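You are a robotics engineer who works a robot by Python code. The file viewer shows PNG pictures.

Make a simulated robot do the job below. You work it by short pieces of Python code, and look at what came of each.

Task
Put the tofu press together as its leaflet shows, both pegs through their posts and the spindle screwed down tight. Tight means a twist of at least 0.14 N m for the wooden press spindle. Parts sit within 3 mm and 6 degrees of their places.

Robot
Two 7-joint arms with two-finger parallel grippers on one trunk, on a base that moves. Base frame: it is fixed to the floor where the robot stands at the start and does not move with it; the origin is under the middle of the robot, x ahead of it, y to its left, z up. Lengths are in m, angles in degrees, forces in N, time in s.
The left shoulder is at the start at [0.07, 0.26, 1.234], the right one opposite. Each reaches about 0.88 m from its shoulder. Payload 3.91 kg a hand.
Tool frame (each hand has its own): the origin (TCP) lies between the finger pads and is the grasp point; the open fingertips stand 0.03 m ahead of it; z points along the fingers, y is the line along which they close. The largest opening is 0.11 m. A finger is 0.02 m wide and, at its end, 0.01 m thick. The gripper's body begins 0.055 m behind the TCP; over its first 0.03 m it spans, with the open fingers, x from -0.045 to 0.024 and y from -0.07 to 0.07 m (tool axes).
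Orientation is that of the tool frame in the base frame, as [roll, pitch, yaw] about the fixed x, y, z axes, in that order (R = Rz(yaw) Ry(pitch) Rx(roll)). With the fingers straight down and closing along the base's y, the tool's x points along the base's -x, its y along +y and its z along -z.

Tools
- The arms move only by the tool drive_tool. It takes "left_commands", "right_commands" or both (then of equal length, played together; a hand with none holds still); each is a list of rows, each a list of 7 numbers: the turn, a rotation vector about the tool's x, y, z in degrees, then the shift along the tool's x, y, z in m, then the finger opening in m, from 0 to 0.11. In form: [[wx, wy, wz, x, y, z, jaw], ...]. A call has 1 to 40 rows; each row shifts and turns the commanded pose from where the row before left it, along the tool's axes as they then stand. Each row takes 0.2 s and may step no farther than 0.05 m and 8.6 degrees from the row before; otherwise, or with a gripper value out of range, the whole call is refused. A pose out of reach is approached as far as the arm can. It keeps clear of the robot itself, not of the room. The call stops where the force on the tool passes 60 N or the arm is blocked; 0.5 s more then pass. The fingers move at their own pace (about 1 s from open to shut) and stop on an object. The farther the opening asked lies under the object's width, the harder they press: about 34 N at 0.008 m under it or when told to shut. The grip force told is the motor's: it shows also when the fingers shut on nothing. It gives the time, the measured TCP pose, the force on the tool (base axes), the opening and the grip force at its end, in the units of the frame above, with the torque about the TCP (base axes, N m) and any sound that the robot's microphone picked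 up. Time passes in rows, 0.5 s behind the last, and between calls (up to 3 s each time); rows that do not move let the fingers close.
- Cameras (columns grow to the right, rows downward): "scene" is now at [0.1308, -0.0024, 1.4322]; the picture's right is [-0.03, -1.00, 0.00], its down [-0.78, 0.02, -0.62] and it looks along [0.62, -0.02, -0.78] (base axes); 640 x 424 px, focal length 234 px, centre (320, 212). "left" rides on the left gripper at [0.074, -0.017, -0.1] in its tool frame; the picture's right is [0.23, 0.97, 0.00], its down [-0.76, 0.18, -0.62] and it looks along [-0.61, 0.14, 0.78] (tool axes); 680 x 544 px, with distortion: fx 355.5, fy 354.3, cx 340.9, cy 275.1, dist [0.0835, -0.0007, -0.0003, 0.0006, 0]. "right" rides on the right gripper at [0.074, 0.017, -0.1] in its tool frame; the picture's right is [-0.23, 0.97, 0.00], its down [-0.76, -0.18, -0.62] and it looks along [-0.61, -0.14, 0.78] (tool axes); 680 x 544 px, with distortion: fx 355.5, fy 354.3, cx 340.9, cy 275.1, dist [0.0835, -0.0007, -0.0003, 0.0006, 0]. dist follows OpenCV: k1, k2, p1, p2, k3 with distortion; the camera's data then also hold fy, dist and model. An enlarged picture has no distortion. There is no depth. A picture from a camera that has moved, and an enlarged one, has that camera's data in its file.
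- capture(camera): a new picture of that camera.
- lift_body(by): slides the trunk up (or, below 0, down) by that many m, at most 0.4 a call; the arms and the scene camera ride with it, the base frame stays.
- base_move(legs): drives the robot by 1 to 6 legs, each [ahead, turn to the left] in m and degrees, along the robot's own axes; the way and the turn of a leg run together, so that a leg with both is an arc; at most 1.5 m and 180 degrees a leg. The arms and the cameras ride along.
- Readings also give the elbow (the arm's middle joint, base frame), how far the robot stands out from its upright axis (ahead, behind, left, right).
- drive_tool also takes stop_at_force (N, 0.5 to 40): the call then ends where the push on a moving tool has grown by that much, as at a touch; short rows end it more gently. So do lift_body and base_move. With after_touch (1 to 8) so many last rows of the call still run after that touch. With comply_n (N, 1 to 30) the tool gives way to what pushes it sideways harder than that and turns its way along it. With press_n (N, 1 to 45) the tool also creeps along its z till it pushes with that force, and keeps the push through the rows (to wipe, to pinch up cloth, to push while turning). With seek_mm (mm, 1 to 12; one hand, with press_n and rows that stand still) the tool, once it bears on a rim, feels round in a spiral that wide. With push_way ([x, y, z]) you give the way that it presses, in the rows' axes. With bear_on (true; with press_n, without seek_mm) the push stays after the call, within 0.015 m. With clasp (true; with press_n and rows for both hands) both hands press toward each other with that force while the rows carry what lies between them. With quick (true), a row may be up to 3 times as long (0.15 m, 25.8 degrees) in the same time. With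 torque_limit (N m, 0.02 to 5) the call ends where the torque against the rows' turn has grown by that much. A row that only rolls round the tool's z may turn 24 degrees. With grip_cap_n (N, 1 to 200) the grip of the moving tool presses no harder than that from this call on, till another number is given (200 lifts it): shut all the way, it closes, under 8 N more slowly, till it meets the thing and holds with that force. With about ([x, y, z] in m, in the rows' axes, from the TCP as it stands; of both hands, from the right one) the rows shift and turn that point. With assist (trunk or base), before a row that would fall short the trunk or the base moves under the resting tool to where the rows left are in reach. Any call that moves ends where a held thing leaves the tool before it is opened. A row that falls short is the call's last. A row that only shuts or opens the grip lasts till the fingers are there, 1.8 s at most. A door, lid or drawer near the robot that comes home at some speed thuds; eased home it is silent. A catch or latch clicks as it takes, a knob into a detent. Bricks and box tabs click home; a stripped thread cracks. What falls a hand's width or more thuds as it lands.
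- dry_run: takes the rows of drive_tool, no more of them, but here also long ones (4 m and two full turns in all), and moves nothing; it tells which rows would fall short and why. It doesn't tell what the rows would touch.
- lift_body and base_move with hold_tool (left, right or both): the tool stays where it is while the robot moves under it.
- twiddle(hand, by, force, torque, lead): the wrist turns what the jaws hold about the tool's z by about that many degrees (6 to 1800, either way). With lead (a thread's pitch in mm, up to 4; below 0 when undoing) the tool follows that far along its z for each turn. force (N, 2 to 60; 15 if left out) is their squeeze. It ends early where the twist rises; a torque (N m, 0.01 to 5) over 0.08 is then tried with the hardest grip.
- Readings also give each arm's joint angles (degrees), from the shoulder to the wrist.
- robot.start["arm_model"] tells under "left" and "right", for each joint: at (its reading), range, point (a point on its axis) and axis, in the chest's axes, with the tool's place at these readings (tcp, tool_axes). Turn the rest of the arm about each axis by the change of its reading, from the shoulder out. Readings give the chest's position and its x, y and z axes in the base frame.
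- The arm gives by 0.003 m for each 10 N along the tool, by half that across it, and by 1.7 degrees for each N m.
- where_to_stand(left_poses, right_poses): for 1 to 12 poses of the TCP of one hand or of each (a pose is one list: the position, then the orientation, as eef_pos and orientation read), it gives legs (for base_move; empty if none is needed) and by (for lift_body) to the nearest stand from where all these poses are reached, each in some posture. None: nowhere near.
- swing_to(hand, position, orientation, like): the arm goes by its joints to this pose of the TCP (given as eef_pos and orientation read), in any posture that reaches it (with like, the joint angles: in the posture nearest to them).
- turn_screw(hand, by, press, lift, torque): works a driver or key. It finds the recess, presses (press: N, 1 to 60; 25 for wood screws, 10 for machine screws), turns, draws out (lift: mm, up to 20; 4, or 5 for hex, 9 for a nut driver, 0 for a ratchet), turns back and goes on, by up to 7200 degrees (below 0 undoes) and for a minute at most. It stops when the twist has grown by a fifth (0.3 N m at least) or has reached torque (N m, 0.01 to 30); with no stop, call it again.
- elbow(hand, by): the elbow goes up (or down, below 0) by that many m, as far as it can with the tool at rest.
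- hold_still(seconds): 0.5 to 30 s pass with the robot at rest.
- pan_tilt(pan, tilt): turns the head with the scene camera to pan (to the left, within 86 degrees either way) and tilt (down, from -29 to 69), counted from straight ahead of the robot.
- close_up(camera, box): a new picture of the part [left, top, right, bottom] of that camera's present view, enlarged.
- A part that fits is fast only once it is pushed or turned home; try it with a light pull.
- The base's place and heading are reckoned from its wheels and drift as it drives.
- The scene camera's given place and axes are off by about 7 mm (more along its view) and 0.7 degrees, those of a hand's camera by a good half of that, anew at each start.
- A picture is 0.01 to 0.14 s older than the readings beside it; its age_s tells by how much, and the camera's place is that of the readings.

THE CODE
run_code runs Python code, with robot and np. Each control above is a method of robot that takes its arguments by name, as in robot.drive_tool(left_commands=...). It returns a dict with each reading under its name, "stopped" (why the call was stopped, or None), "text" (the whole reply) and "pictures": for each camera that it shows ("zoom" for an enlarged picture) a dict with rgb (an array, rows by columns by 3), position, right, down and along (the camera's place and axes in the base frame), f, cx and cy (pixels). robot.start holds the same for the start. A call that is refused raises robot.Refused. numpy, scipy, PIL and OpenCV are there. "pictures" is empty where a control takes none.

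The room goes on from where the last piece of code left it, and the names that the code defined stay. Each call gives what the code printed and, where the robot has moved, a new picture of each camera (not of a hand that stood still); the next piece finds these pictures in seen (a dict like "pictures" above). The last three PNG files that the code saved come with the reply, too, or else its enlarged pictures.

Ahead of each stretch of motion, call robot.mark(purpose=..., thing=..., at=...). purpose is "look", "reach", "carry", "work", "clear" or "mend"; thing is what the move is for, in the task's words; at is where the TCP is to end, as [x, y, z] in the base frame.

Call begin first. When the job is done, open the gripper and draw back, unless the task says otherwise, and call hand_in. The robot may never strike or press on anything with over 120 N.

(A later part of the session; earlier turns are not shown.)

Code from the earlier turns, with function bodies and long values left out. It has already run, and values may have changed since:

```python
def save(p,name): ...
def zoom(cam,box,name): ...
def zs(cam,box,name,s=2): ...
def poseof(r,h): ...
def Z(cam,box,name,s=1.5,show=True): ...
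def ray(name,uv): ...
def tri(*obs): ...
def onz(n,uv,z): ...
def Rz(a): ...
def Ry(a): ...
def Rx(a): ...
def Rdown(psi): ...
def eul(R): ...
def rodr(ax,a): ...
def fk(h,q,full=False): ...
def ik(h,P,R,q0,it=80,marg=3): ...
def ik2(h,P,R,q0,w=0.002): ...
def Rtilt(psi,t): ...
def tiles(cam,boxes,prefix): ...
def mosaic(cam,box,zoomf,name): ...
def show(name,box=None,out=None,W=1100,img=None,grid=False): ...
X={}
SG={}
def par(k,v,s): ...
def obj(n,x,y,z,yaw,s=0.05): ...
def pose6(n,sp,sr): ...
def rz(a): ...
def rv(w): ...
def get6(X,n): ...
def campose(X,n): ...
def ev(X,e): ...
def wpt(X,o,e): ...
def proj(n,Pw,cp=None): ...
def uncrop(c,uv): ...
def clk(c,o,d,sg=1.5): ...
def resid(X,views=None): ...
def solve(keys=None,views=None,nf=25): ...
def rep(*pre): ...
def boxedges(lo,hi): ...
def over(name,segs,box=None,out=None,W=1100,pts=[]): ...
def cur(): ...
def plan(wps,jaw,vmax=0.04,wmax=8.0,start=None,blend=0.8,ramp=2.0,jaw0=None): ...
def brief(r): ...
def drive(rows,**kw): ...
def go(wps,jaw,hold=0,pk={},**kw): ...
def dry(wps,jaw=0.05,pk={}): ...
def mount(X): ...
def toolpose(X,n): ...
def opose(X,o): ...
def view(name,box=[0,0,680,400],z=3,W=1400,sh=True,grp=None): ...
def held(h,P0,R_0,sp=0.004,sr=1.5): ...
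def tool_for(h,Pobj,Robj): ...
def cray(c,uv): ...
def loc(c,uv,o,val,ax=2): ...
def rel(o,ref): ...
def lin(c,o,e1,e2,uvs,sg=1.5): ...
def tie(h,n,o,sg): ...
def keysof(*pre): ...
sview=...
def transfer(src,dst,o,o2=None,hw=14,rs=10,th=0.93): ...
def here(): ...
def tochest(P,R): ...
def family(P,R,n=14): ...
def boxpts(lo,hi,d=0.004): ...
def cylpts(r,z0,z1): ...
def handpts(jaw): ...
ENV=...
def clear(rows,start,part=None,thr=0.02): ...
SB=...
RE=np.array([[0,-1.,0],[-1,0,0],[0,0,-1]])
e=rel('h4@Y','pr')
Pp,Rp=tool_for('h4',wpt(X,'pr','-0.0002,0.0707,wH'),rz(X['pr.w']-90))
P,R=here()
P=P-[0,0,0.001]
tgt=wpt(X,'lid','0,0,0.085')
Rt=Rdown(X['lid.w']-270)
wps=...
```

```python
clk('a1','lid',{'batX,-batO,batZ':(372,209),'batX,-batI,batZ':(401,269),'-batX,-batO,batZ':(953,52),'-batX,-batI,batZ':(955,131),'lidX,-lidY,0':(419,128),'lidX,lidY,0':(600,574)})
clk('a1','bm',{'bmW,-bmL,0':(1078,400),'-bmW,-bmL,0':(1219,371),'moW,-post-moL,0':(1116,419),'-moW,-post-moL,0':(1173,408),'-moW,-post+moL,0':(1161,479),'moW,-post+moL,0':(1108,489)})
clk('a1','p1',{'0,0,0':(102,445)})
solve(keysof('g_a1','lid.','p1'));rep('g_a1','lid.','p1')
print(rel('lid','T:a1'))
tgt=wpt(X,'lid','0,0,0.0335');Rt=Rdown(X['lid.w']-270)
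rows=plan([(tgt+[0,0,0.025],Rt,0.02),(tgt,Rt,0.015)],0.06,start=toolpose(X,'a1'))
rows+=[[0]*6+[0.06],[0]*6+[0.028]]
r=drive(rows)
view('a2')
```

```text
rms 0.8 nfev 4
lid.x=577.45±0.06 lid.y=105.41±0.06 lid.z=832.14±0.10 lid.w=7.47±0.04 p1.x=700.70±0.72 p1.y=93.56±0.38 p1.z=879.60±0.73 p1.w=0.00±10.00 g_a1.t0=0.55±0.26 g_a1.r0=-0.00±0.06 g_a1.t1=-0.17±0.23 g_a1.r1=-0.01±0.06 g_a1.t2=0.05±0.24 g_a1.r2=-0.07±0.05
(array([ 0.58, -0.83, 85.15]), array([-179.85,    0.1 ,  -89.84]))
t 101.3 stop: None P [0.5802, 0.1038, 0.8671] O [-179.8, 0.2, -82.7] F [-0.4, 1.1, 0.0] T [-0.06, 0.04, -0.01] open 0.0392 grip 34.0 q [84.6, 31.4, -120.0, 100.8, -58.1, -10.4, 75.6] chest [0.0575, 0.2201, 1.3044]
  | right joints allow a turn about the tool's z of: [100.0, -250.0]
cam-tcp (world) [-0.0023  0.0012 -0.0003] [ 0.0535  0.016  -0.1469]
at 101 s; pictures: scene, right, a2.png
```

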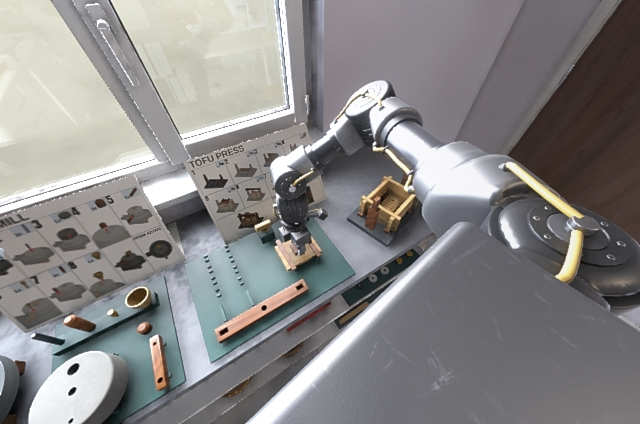

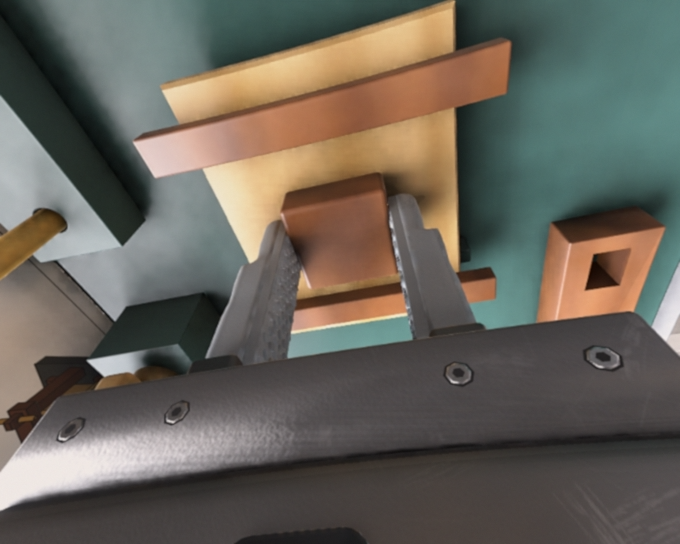

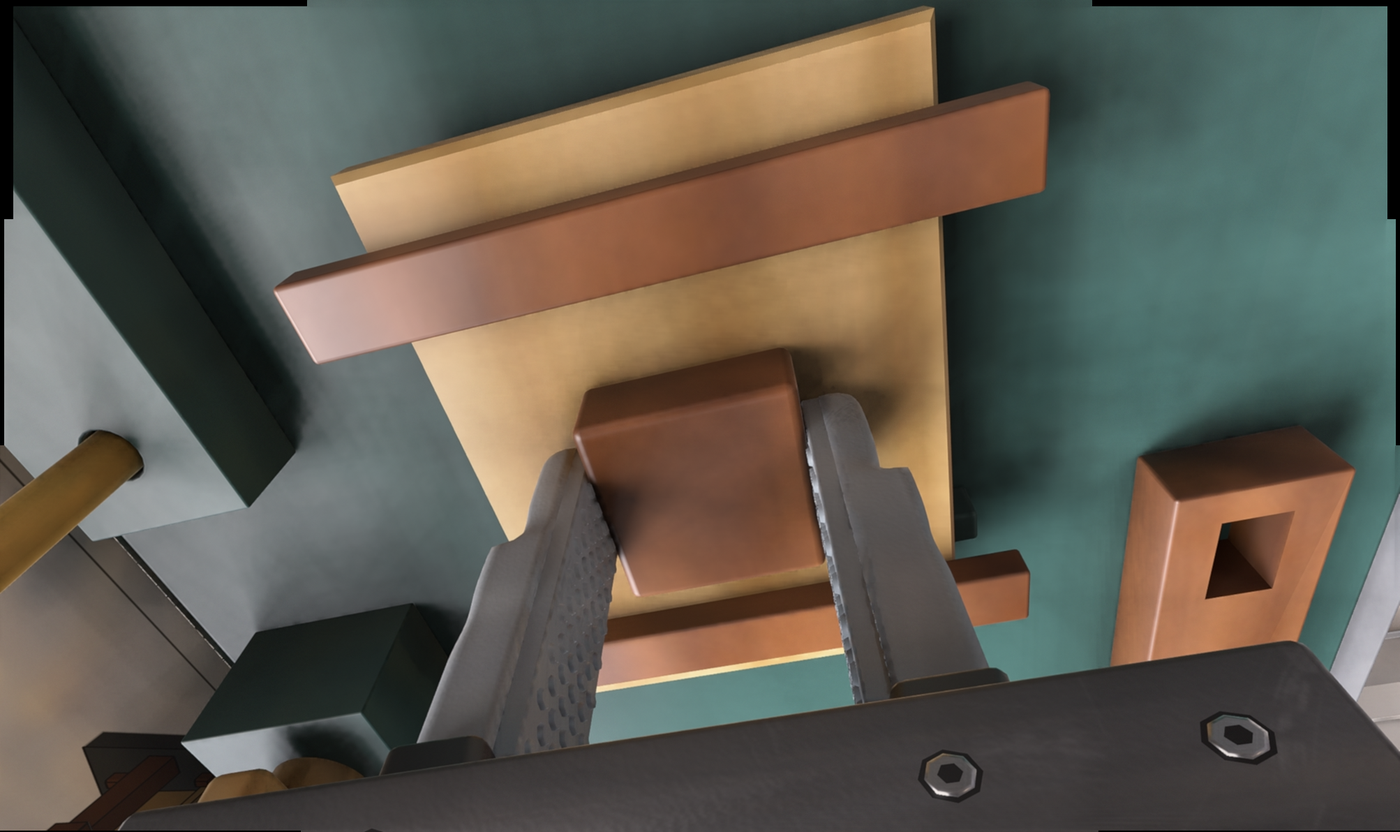

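```python
held('h5',[0,0,0.0345],RE,0.003,0.5)
clk('a2','h5@a2',{'batX,-batO,batZ':(273,291),'batX,-batI,batZ':(317,364),'-batX,-batO,batZ':(1050,88),'-batX,-batI,batZ':(1045,191),'lidX,-lidY,0':(335,185),'-lidX,-lidY,0':(931,21),'-batX,batI,batZ':(1030,570),'-batX,batO,batZ':(1029,618)})
clk('a2','bm',{'bmW,-bmL,0':(1177,501),'-bmW,-bmL,0':(1356,467),'moW,-post-moL,0':(1223,523),'-moW,-post-moL,0':(1295,510),'-moW,-post+moL,0':(1272,588),'moW,-post+moL,0':(1205,600)})
tie('h5','a2','lid',np.array([.003,.0003,.0003,.1,.5,1]))
solve(keysof('g_a2','h5'));rep('h5','g_a2')
Pp,Rp=tool_for('h5',wpt(X,'pr','0,0,wH'),rz(X['pr.w']));print(Pp,eul(Rp))
P,R=toolpose(X,'a2')
wps=[(P+[0,0,0.04],R,0.025),(P+[0,0,0.12],R),([0.585,-0.02,1.045],Rdown(-257)),([Pp[0],Pp[1],1.045],Rp),(Pp+[0,0,0.07],Rp,0.025),(Pp+[0,0,0.02],Rp,0.02)]
b=clear(plan(wps,0,start=(P,R)),(P,R),('h5','-batX,-lidY,-.012','batX,lidY,0',0.039))
if min(v[0] for v in b.values())>0.006 and 'every row' in dry(wps,0.028,dict(start=(P,R))):
    robot.mark(purpose='carry',thing='lid',at=[float(t) for t in Pp])
    r=go(wps,0.028,pk=dict(start=(P,R)))
    view('a3');sview('Sa3',SB)
```

```text
rms 0.8 nfev 6
g_a2.t0=0.22±0.33 g_a2.r0=-0.00±0.06 g_a2.t1=0.27±0.26 g_a2.r1=-0.00±0.06 g_a2.t2=0.40±0.27 g_a2.r2=-0.03±0.06 h5.t0=-0.36±0.09 h5.r0=-0.01±0.26 h5.t1=0.21±0.10 h5.r1=0.23±0.11 h5.t2=0.65±0.19 h5.r2=-0.10±0.09
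[ 0.6081 -0.2673  0.9298] [-179.9864    0.2279  -67.0238]
{('wF', 'part'): (8.0, 20), ('wN', 'part'): (8.0, 20), ('eR', 'part'): (8.3, 20), ('eL', 'part'): (8.3, 20)}
20 every row is in reach
20 rows; target [ 0.6081 -0.2673  0.9498] [-179.99    0.23  -67.02]
t 105.8 stop: None P [0.6092, -0.2684, 0.9491] O [179.7, 0.1, -67.0] F [0.7, -0.4, -1.5] T [-0.03, 0.01, 0.02] open 0.0392 grip 34.1 q [102.0, 75.2, -126.5, 87.9, -65.3, 4.1, 4.7] chest [0.0569, 0.2187, 1.3049]
  | right joints allow a turn about the tool's z of: [170.0, -180.0]
cam-tcp (world) [-0.0017  0.0007 -0.0006] [ 0.0679 -0.0535 -0.0143]
at 106 s; pictures: scene, right, a3.png, Sa3.png
```

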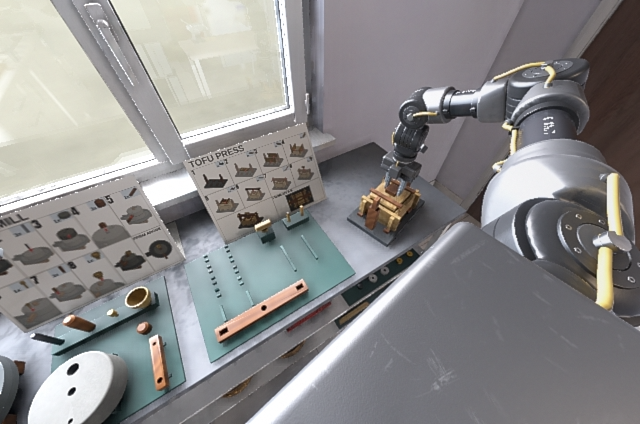

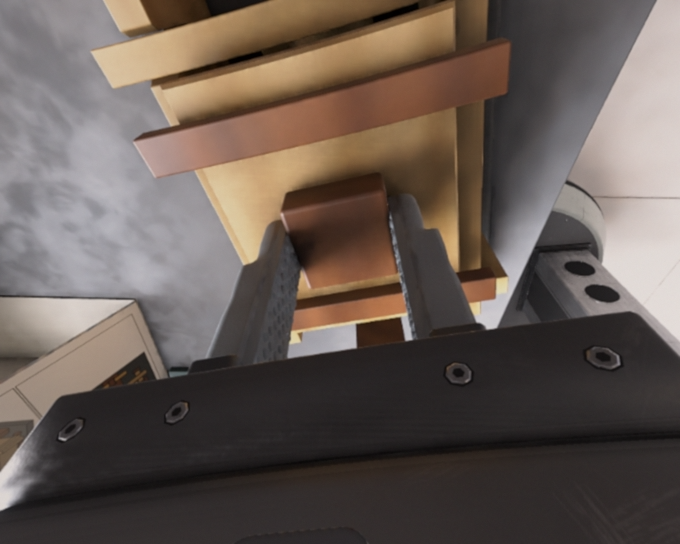

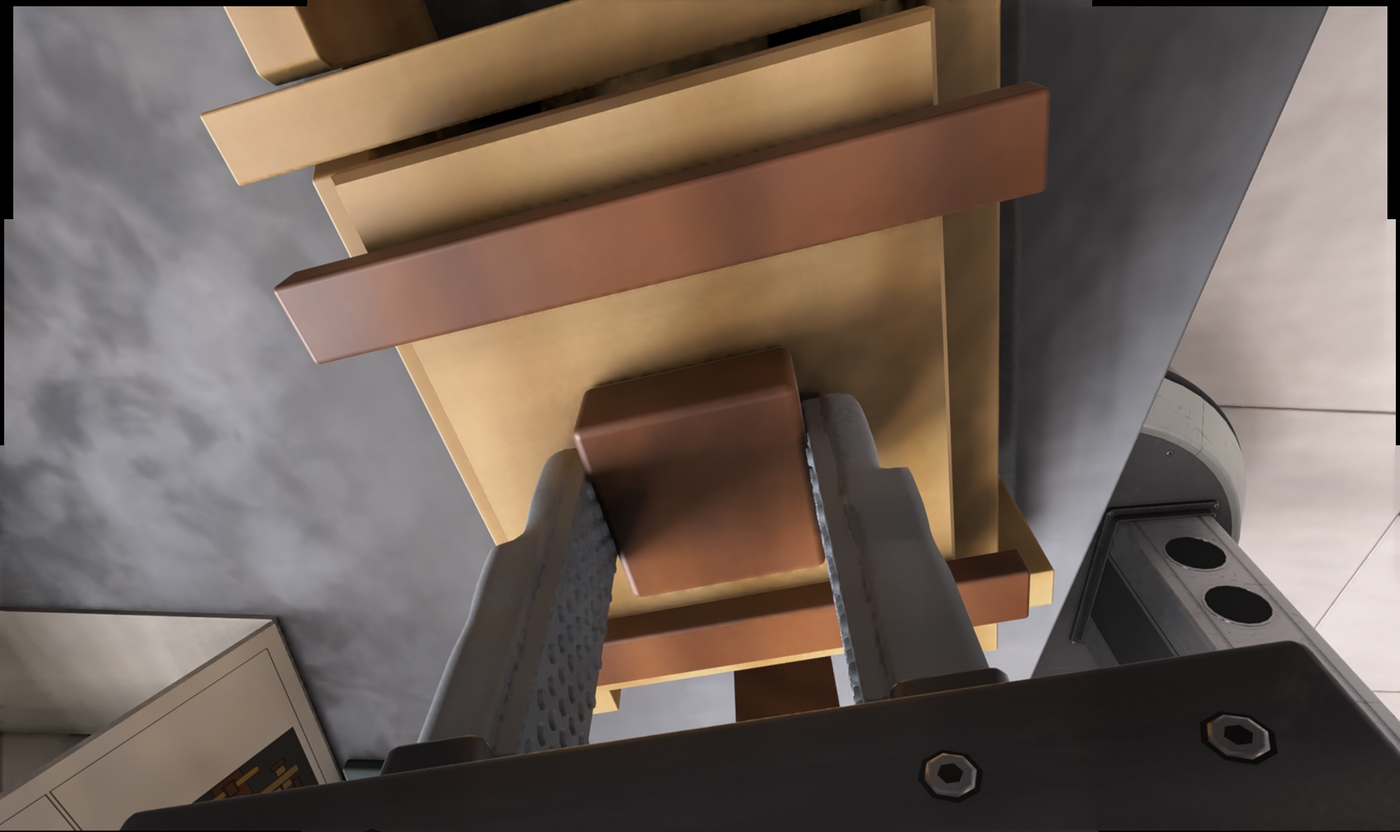

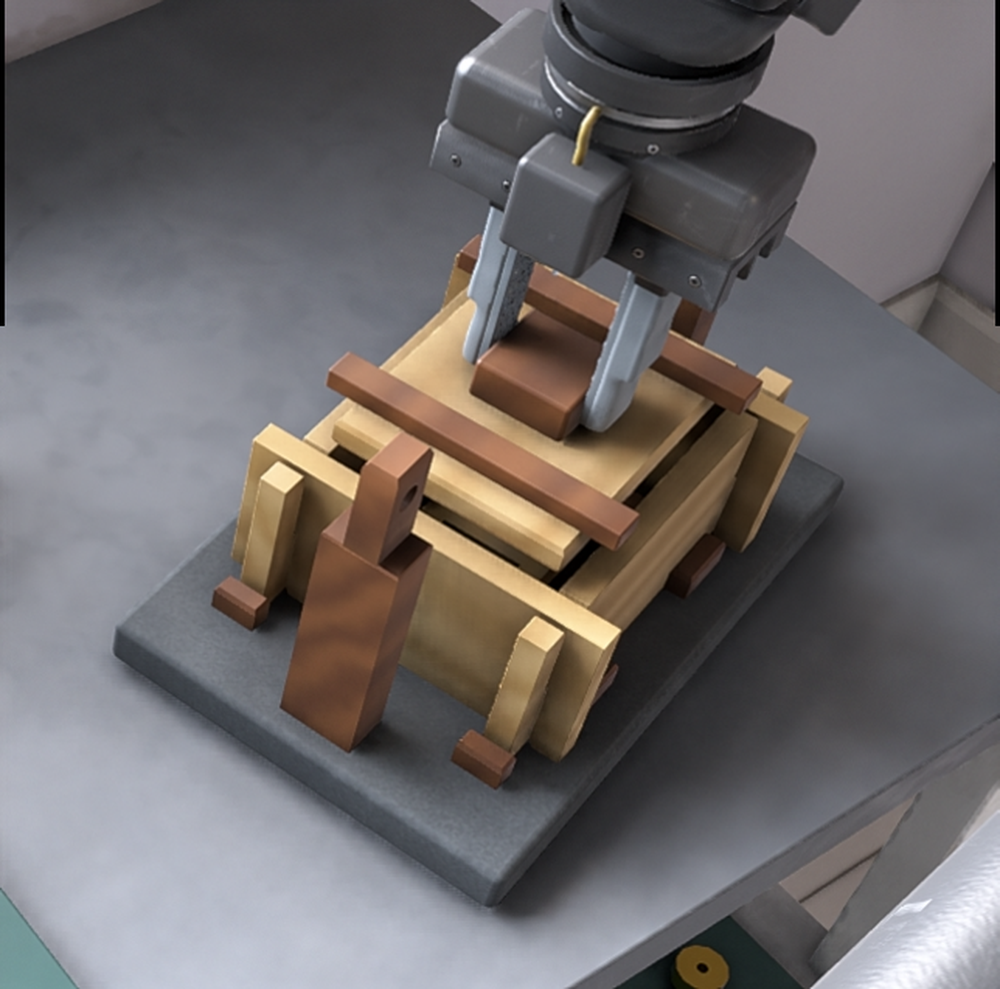

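```python
obj('eRo',*wpt(X,'pr','0,-0.0712,wH'),X['pr.w']-90,s=0.0005);obj('eLo',*wpt(X,'pr','0,0.0707,wH'),X['pr.w']-90,s=0.0005);SG['eRo.w']=SG['eLo.w']=0.3
transfer('SM','Sa3','pr');transfer('SM','Sa3','wF');transfer('SR','Sa3','wN')
clk('Y','eRo',{'wT,eL,0':(290,570),'-wT,eL,0':(324,565)})
clk('SY','eRo',{'wT,eL,0':(471,240),'wT,-eL,0':(810,418),'-wT,-eL,0':(797,432)})
clk('Sa3','eRo',{'wT,-eL,0':(809,418),'-wT,-eL,0':(796,432)})
clk('Sa3','eLo',{'-wT,eL,0':(253,439),'wT,eL,0':(271,423),'-wT,-eL,0':(605,649),'wT,-eL,0':(621,631)})
clk('Sa3','h5@a3',{'batX,batO,batZ':(329,369),'batX,batI,batZ':(349,351),'-batX,batO,batZ':(619,536),'-batX,batI,batZ':(639,515),'-batX,-batI,batZ':(745,399),'-batX,-batO,batZ':(762,381)})
clk('a3','eRo',{'wT,eL,0':(200,117),'-wT,eL,0':(240,186)})
clk('a3','eLo',{'wT,-eL,0':(1054,569),'-wT,-eL,0':(1052,604)})
clk('a3','wN',{'-wL,-wT,0':(997,649)});lin('a3','wN','-wL,-wT,0','wL,-wT,0',[(999,30),(998,400)])
clk('a3','wF',{'sI,wT,0':(313,181)});lin('a3','wF','-wL,wT,0','wL,wT,0',[(497,542)])
solve(keysof('g_a3','g_Sa3','h5','eRo','eLo'));rep('g_a3')
e=rel('h5@a3','pr');print(e,rel('eRo','pr'),rel('eLo','pr'))
Pp,Rp=tool_for('h5',wpt(X,'pr','0,0,wH'),rz(X['pr.w']))
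if abs(e[0][:2]).max()<4:
    r=go([(Pp+[0,0,0.015],Rp,0.003),(Pp+[0,0,-0.003],Rp,0.003)],0.028,pk=dict(start=toolpose(X,'a3')),stop_at_force=6)
    sview('Sa4',SB)
```

```text
transferred 8
transferred 0
transferred 0
rms 0.79 nfev 4
g_a3.t0=1.12±0.24 g_a3.r0=0.02±0.06 g_a3.t1=0.70±0.23 g_a3.r1=-0.03±0.06 g_a3.t2=0.67±0.24 g_a3.r2=-0.04±0.06
(array([ 0.98, -0.05, 88.42]), array([-0.08,  0.1 , -0.07])) (array([ -0.47, -71.03,  69.2 ]), array([  0.  ,   0.  , -89.83])) (array([-0.6 , 70.38, 69.31]), array([  0.  ,   0.  , -89.98]))
10 rows; target [ 0.6081 -0.2673  0.9269] [179.92   0.23 -66.98]
t 108.4 stop: stopped in row 10 (right hand): the force on the tool changed by as much as was asked; the commanded pose now lies on the row's line, as far along as the tool got P [0.6081, -0.2682, 0.9303] O [-179.9, 0.2, -66.9] F [0.0, 0.4, 0.3] T [0.04, 0.01, -0.02] open 0.0392 grip 33.7 q [98.6, 74.6, -126.6, 87.0, -61.6, 3.9, 4.7] chest [0.0568, 0.2189, 1.3048]
  | right joints allow a turn about the tool's z of: [170.0, -180.0]
  | stopped in row 10 (right hand): the force on the tool changed by as much as was asked; the commanded pose now lies on the row's line, as far along as the tool got
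at 108 s; pictures: scene, right, Sa4.png
```

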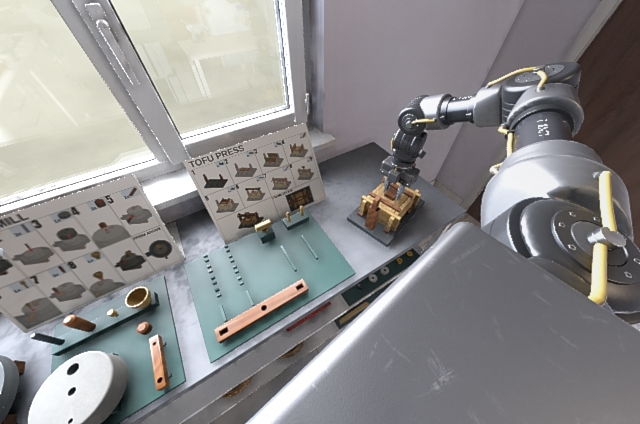

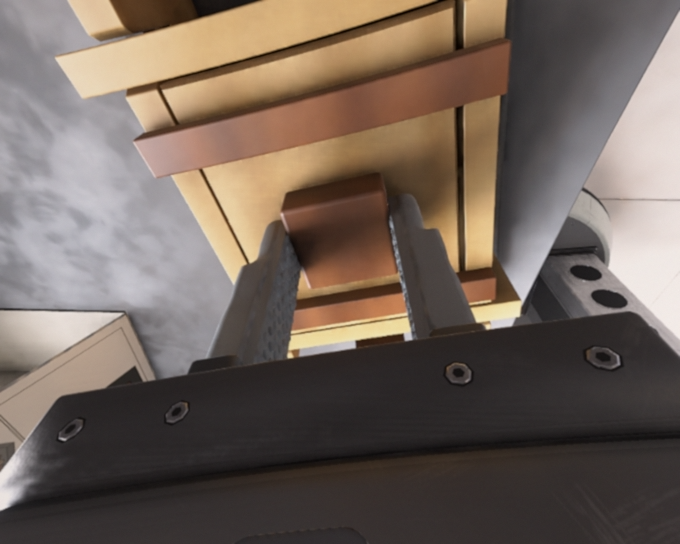

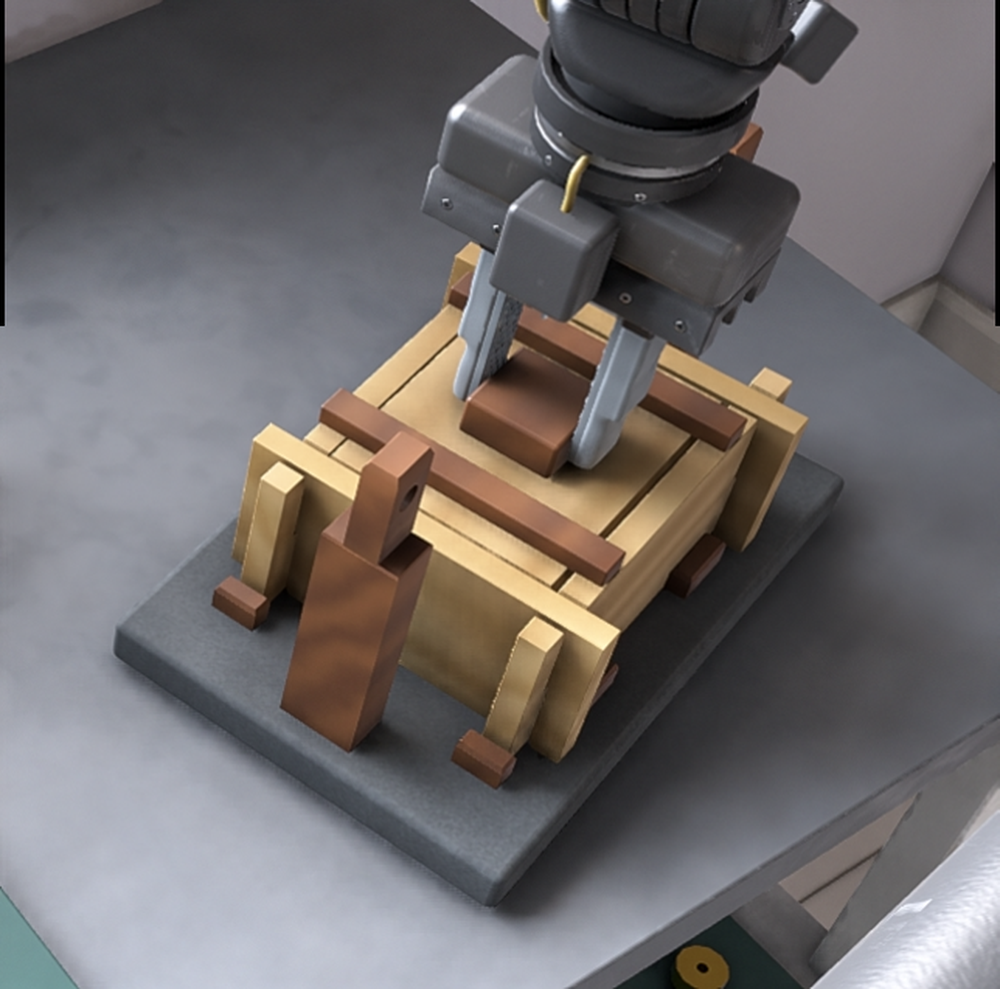

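```python
ENV['lid']=('pr','-batX,-lidY,0','batX,lidY,wH+batZ')
P,R=here();P=P-[0,0,0.001]
tgt=wpt(X,'bm','0,0,0.065');Rt=Rdown(X['bm.w']-270)
wps=[(P+[0,0,0.04],R,0.025),([P[0],P[1],1.035],R),([0.545,-0.06,1.035],Rdown(-253)),(tgt+[0.005,-0.02,0.05],Rt,0.046),(tgt,Rt,0.025)]
b=clear(plan(wps,0.058,start=(P,R)),(P,R))
if 'every row' in dry(wps,0.058,dict(start=(P,R))):
    robot.mark(purpose='clear',thing='lid',at=[float(t) for t in P+[0,0,0.10]])
    drive([[0]*6+[0.058]])
    robot.mark(purpose='reach',thing='cross beam',at=[float(t) for t in tgt-[0,0,0.051]])
    r=go(wps,0.058,pk=dict(start=(P,R)))
    view('b1')
```

```text
{('wF', 'fing'): (13.1, 1), ('wN', 'fing'): (11.7, 1), ('lid', 'fing'): (-1.5, 1)}
20 every row is in reach
t 109.2 stop: None P [0.6075, -0.2676, 0.9278] O [-179.9, 0.3, -66.9] F [-0.2, 0.5, 0.1] T [0.02, -0.01, 0.0] open 0.0583 grip 0.0 q [98.5, 74.7, -126.6, 87.2, -61.6, 3.8, 4.8] chest [0.0569, 0.219, 1.3049]
  | right joints allow a turn about the tool's z of: [170.0, -180.0]
20 rows; target [0.4432 0.2596 0.8933] [180.     0.   -82.45]
t 113.7 stop: None P [0.4443, 0.258, 0.8925] O [180.0, -0.1, -82.3] F [0.4, 0.0, 0.2] T [0.0, 0.04, 0.04] open 0.0583 grip 0.1 q [85.3, 5.2, -117.2, 111.1, -65.7, -14.0, 111.5] chest [0.0568, 0.2191, 1.3048]
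  | right joints allow a turn about the tool's z of: [60.0, -290.0]
cam-tcp (world) [-0.0002  0.0017  0.0016] [-0.0207  0.0628  0.0588]
at 114 s; pictures: scene, right, b1.png
```

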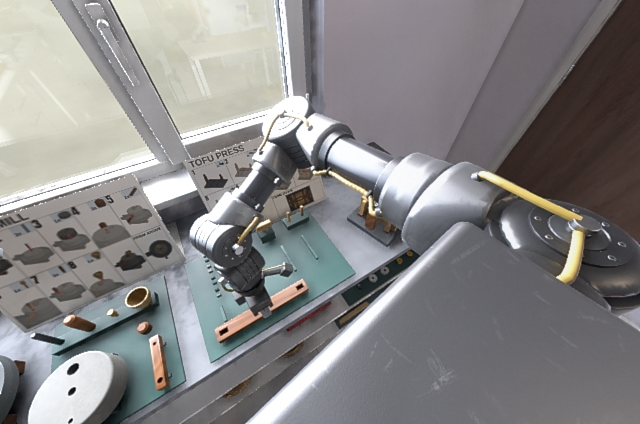

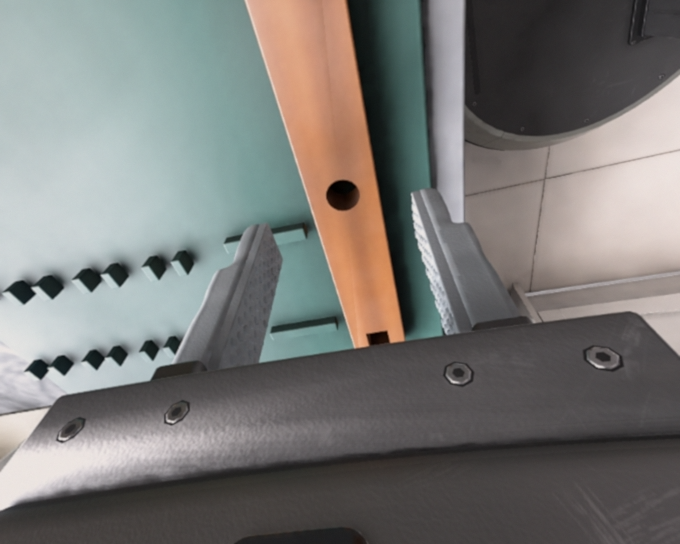

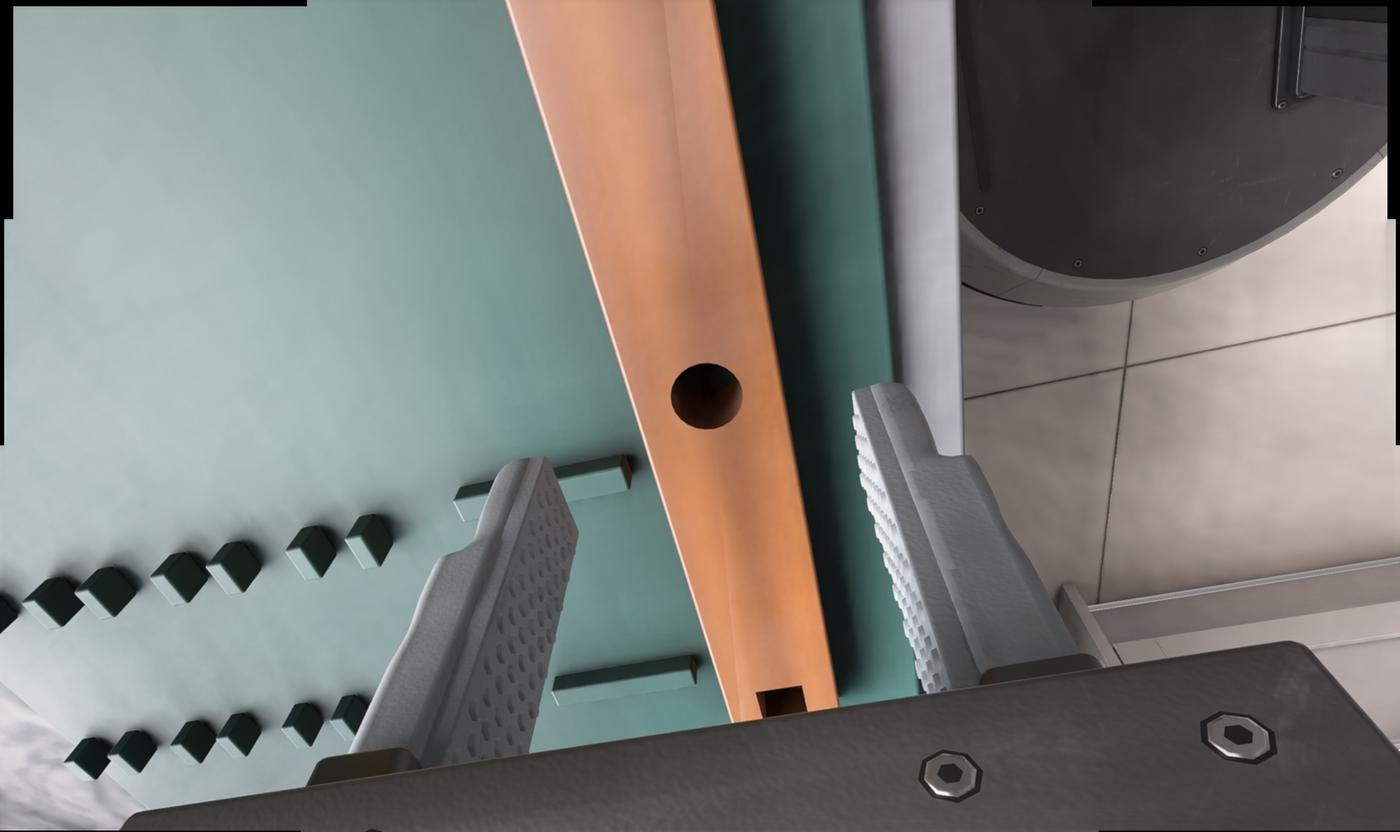

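```python
clk('b1','bm',{'0,0,0':(707,397),'moW,post-moL,0':(756,692),'-moW,post-moL,0':(802,685)})
lin('b1','bm','bmW,-bmL,0','bmW,bmL,0',[(507,5),(732,720)]);lin('b1','bm','-bmW,-bmL,0','-bmW,bmL,0',[(715,5),(838,705)])
solve(keysof('g_b1'));rep('g_b1')
print(rel('bm','T:b1'))
print('hole',loc('b1',(671,397),'bm',0),loc('b1',(743,395),'bm',0))
tgt=wpt(X,'bm','0,0,0.014');Rt=Rdown(X['bm.w']-270)
rows=plan([(tgt+[0,0,0.025],Rt,0.02),(tgt,Rt,0.015)],0.058,start=toolpose(X,'b1'))
rows+=[[0]*6+[0.058],[0]*6+[0.024]]
r=drive(rows)
view('b2',[180,0,500,380],W=1000)
```

```text
rms 0.79 nfev 6
g_b1.t0=-0.75±0.25 g_b1.r0=-0.04±0.07 g_b1.t1=-1.13±0.43 g_b1.r1=0.02±0.07 g_b1.t2=-0.98±0.51 g_b1.r2=0.01±0.06
(array([-1.37, -0.18, 64.64]), array([-179.85,    0.09,  -89.78]))
hole [ 8.3 -1.6  0. ] [-8.3  1.7  0. ]
t 115.8 stop: None P [0.4438, 0.2582, 0.8423] O [-179.7, 0.3, -82.4] F [0.6, -0.1, -0.3] T [0.14, 0.01, 0.03] open 0.0359 grip 34.0 q [79.0, 4.8, -119.8, 104.4, -62.3, -18.3, 105.4] chest [0.0574, 0.221, 1.3044]
  | right joints allow a turn about the tool's z of: [70.0, -280.0]
cam-tcp (world) [-0.0004  0.0014 -0.0006] [-0.1406 -0.033   0.1984]
at 116 s; pictures: scene, right, b2.png
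```

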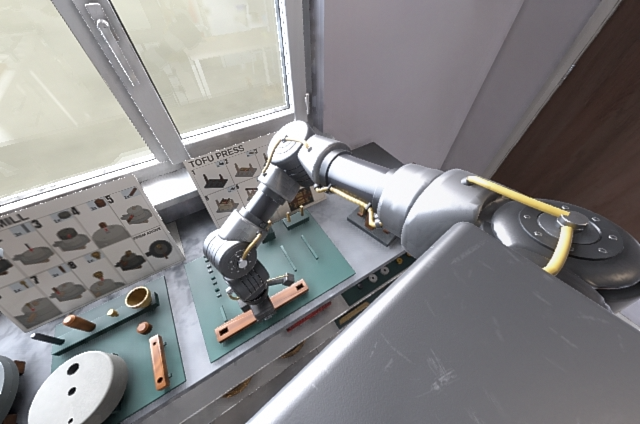

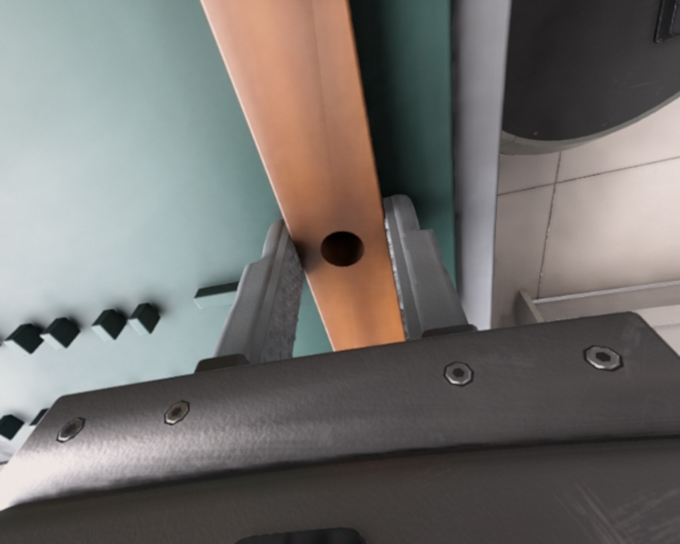

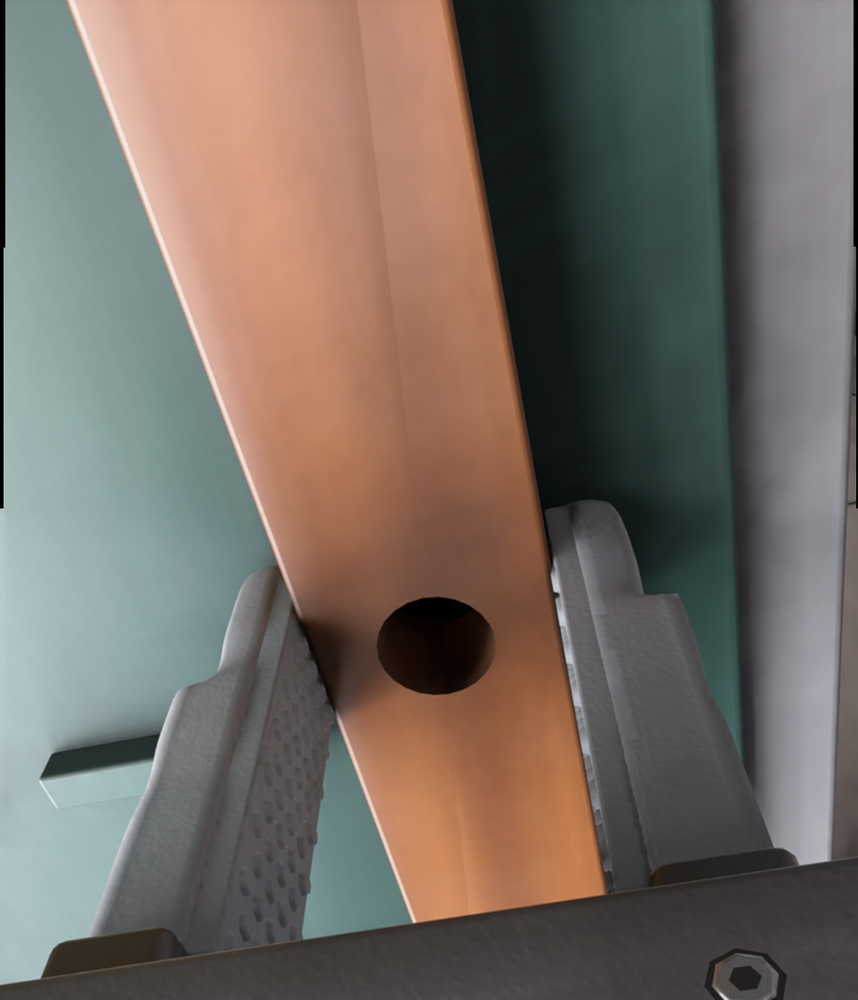

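```python
held('h6',[0,0,0.014],RE,0.003,0.5);par('bmS',0.0177,0.001);par('bmT',0.0198,0.002)
clk('b2','h6@b2',{'0,0,0':(436,647)})
lin('b2','h6@b2','bmS,-bmL,0','bmS,bmL,0',[(70,5),(278,566),(414,920)]);lin('b2','h6@b2','-bmS,-bmL,0','-bmS,bmL,0',[(453,5),(606,890)])
tie('h6','b2','bm',np.array([.003,.0003,.0003,.1,.5,1]))
solve(keysof('g_b2','h6','bmS'));rep('h6','g_b2','bmS')
Pp,Rp=tool_for('h6',wpt(X,'pr','0,0,poH+bmT'),rz(X['pr.w']));print(Pp,eul(Rp))
P,R=toolpose(X,'b2')
wps=[(P+[0,0,0.04],R,0.025),(P+[0.01,-0.01,0.12],R),([0.52,0.06,1.05],Rdown(-257)),([Pp[0],Pp[1],1.05],Rp),(Pp+[0,0,0.050],Rp,0.015)]
b=clear(plan(wps,0,start=(P,R)),(P,R),('h6','-bmW,-bmL,-bmT','bmW,bmL,0',0.036))
if min(v[0] for v in b.values())>0.006 and 'every row' in dry(wps,0.024,dict(start=(P,R))):
    robot.mark(purpose='carry',thing='cross beam',at=[float(t) for t in Pp])
    r=go(wps,0.024,pk=dict(start=(P,R)))
    view('b3');sview('Sb3',SB)
```

```text
rms 0.79 nfev 5
g_b2.t0=-0.08±0.68 g_b2.r0=0.02±0.07 g_b2.t1=0.59±0.48 g_b2.r1=0.00±0.07 g_b2.t2=0.43±0.60 g_b2.r2=0.00±0.07 h6.t0=0.43±0.44 h6.r0=-0.17±0.36 h6.t1=0.18±0.14 h6.r1=0.19±0.12 h6.t2=-0.32±0.62 h6.r2=0.28±0.09 bmS=17.77±0.13
[ 0.6077 -0.2665  0.9611] [-179.8304    0.1872  -66.6458]
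{('tenL', 'part'): (7.8, 23), ('tenR', 'part'): (7.8, 23)}
23 every row is in reach
23 rows; target [ 0.6077 -0.2665  1.0111] [-179.83    0.19  -66.65]
t 120.9 stop: None P [0.6055, -0.2695, 1.0116] O [180.0, 0.4, -67.0] F [0.8, 0.5, -1.4] T [-0.04, 0.07, 0.05] open 0.0359 grip 33.5 q [113.7, 77.7, -126.3, 91.2, -76.9, 5.1, 4.6] chest [0.0569, 0.2204, 1.305]
  | right joints allow a turn about the tool's z of: [170.0, -180.0]
cam-tcp (world) [-0.0007  0.0017  0.0016] [-0.1024  0.1231 -0.1012]
at 121 s; pictures: scene, right, b3.png, Sb3.png
```

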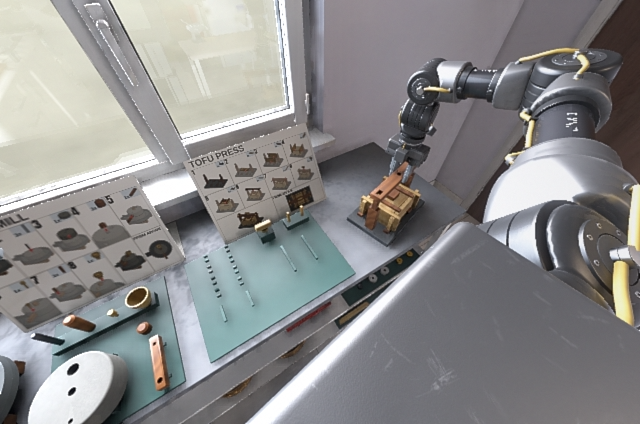

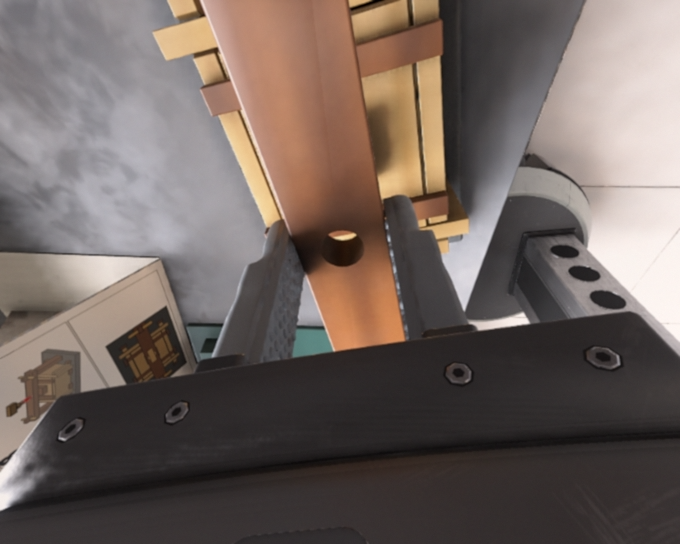

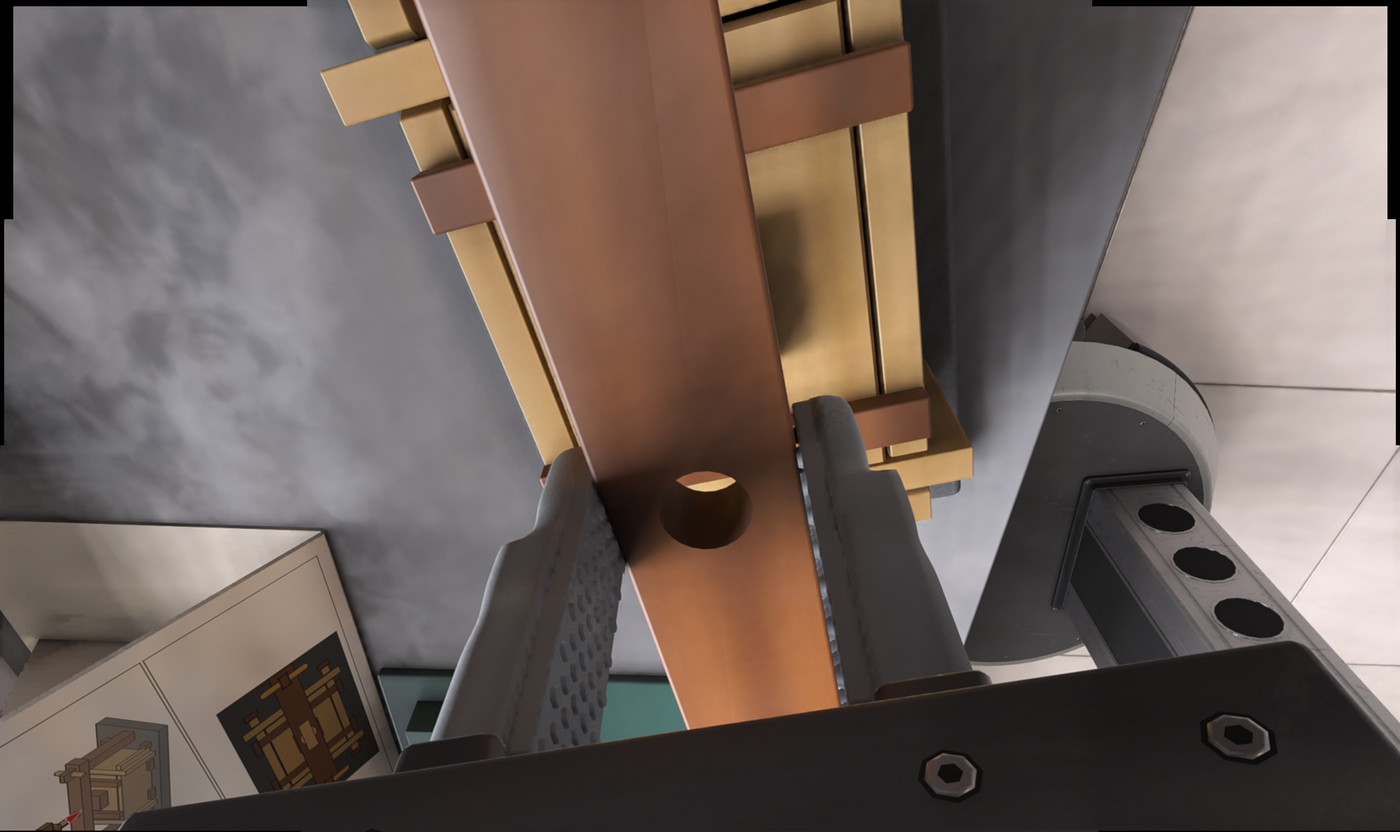

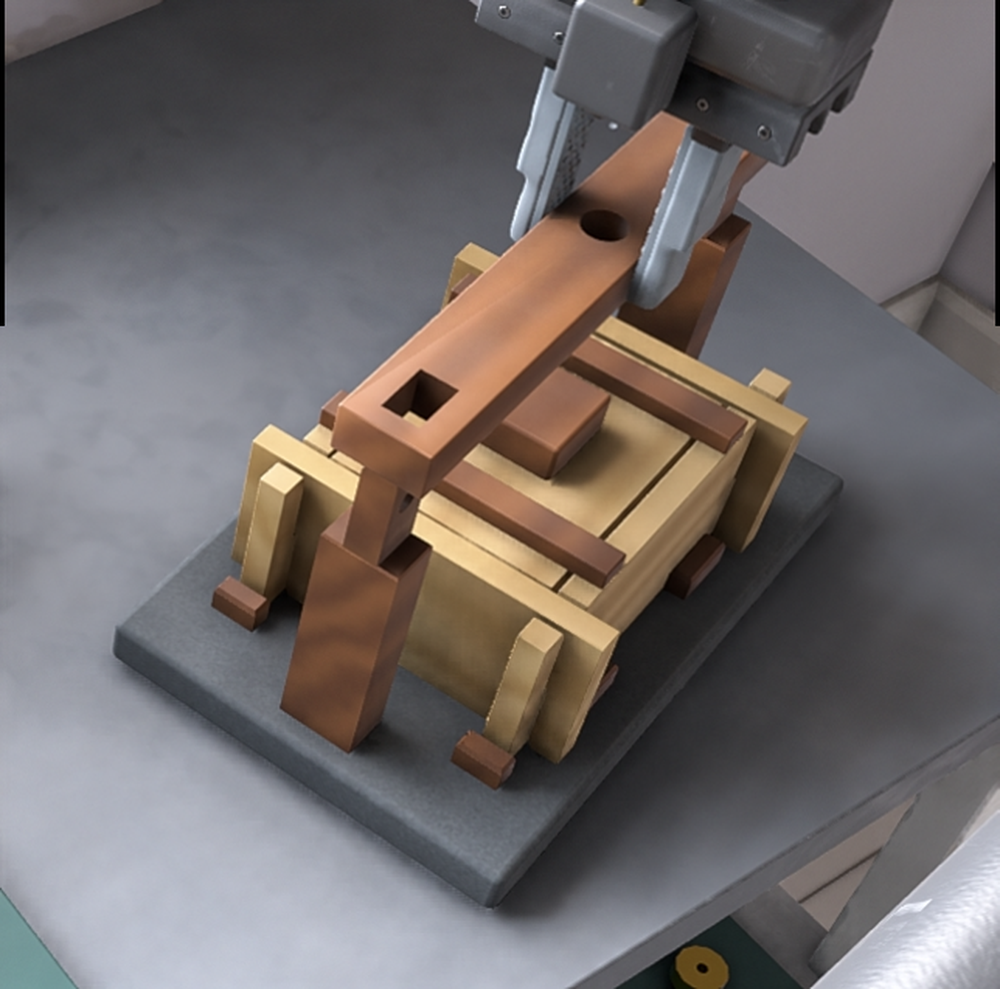

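```python
for o in ['eRo','eLo']: transfer('Sa3','Sb3',o)
transfer('SM','Sb3','pr')
obj('lidP',*wpt(X,'pr','0,0,wH'),X['pr.w'],s=0.001);SG['lidP.z']=0.0003
clk('Sb3','lidP',{'-batX,batO,batZ':(606,575),'-batX,batI,batZ':(626,553),'-batX,-batI,batZ':(730,438),'-batX,-batO,batZ':(746,419)})
clk('Sb3','h6@b3',{'moW,post+moL,0':(383,405),'moW,post-moL,0':(422,370),'-moW,post-moL,0':(459,390),'-moW,post+moL,0':(420,426),'0,0,0':(602,225),'bmW,bmL,0':(339,406),'-bmW,bmL,0':(430,459)})
clk('b3','eRo',{'wT,eL,0':(320,73),'-wT,eL,0':(346,126)})
clk('b3','eLo',{'wT,-eL,0':(972,447),'-wT,-eL,0':(973,475)})
clk('b3','wN',{'-wL,-wT,0':(931,518),'-sI,-wT,0':(927,450),'-sI,wT,0':(892,457)});lin('b3','wN','-wL,-wT,0','wL,-wT,0',[(901,10),(922,380)])
clk('b3','wF',{'sI,wT,0':(400,123)});lin('b3','wF','-wL,wT,0','wL,wT,0',[(542,458)])
clk('b3','lidP',{'batX,-batO,batZ':(411,181),'batX,-batI,batZ':(434,234),'-batX,-batO,batZ':(910,42),'-batX,-batI,batZ':(912,109),'-batX,batI,batZ':(929,398),'-batX,batO,batZ':(931,436)})
clk('b3','h6@b3',{'0,0,0':(706,511)})
lin('b3','h6@b3','bmS,-bmL,0','bmS,bmL,0',[(416,5),(688,726)]);lin('b3','h6@b3','-bmS,-bmL,0','-bmS,bmL,0',[(719,5),(839,702)])
solve(keysof('g_b3','g_Sb3','h6','lidP','g_b2'));rep('g_b3','h6')
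e=rel('h6@b3','pr');print(e,rel('lidP','pr'))
```

```text
transferred 0
transferred 4
transferred 8
rms 0.78 nfev 4
h6.t0=0.18±0.22 h6.r0=-0.15±0.34 h6.t1=0.19±0.08 h6.r1=0.27±0.11 h6.t2=0.12±0.26 h6.r2=0.21±0.07 g_b3.t0=0.36±0.29 g_b3.r0=0.01±0.06 g_b3.t1=0.51±0.26 g_b3.r1=-0.03±0.06 g_b3.t2=-0.23±0.27 g_b3.r2=0.05±0.05
(array([ -2.67,   0.28, 173.1 ]), array([ 0.08,  0.27, -0.34])) (array([-0.06,  0.69, 69.18]), array([ 0.  ,  0.  , -0.01]))
at 121 s; pictures: none, as the robot has not moved
```

```python
Pp,Rp=tool_for('h6',wpt(X,'pr','0,0,poH+bmT'),rz(X['pr.w']))
wps=[(Pp+[0,0,0.047],Rp,0.003),(Pp+[0,0,0.036],Rp,0.003),(Pp+[0,0,0.006],Rp,0.005),(Pp+[0,0,-0.003],Rp,0.003)]
r=go(wps,0.024,pk=dict(start=toolpose(X,'b3')),stop_at_force=5)
sview('Sb4',SB)
```

```text
17 rows; target [ 0.6078 -0.2667  0.9585] [-179.85    0.27  -66.71]
t 124.3 stop: stopped in row 15 (right hand): the force on the tool changed by as much as was asked; the commanded pose now lies on the row's line, as far along as the tool got P [0.6078, -0.2685, 0.9678] O [-179.8, 0.1, -66.5] F [0.5, -0.6, -1.4] T [-0.01, -0.02, -0.02] open 0.0359 grip 34.3 q [106.0, 76.4, -127.0, 89.8, -68.4, 3.8, 4.6] chest [0.057, 0.2202, 1.3049]
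  | right joints allow a turn about the tool's z of: [170.0, -180.0]
  | stopped in row 15 (right hand): the force on the tool changed by as much as was asked; the commanded pose now lies on the row's line, as far along as the tool got
at 124 s; pictures: scene, right, Sb4.png
```

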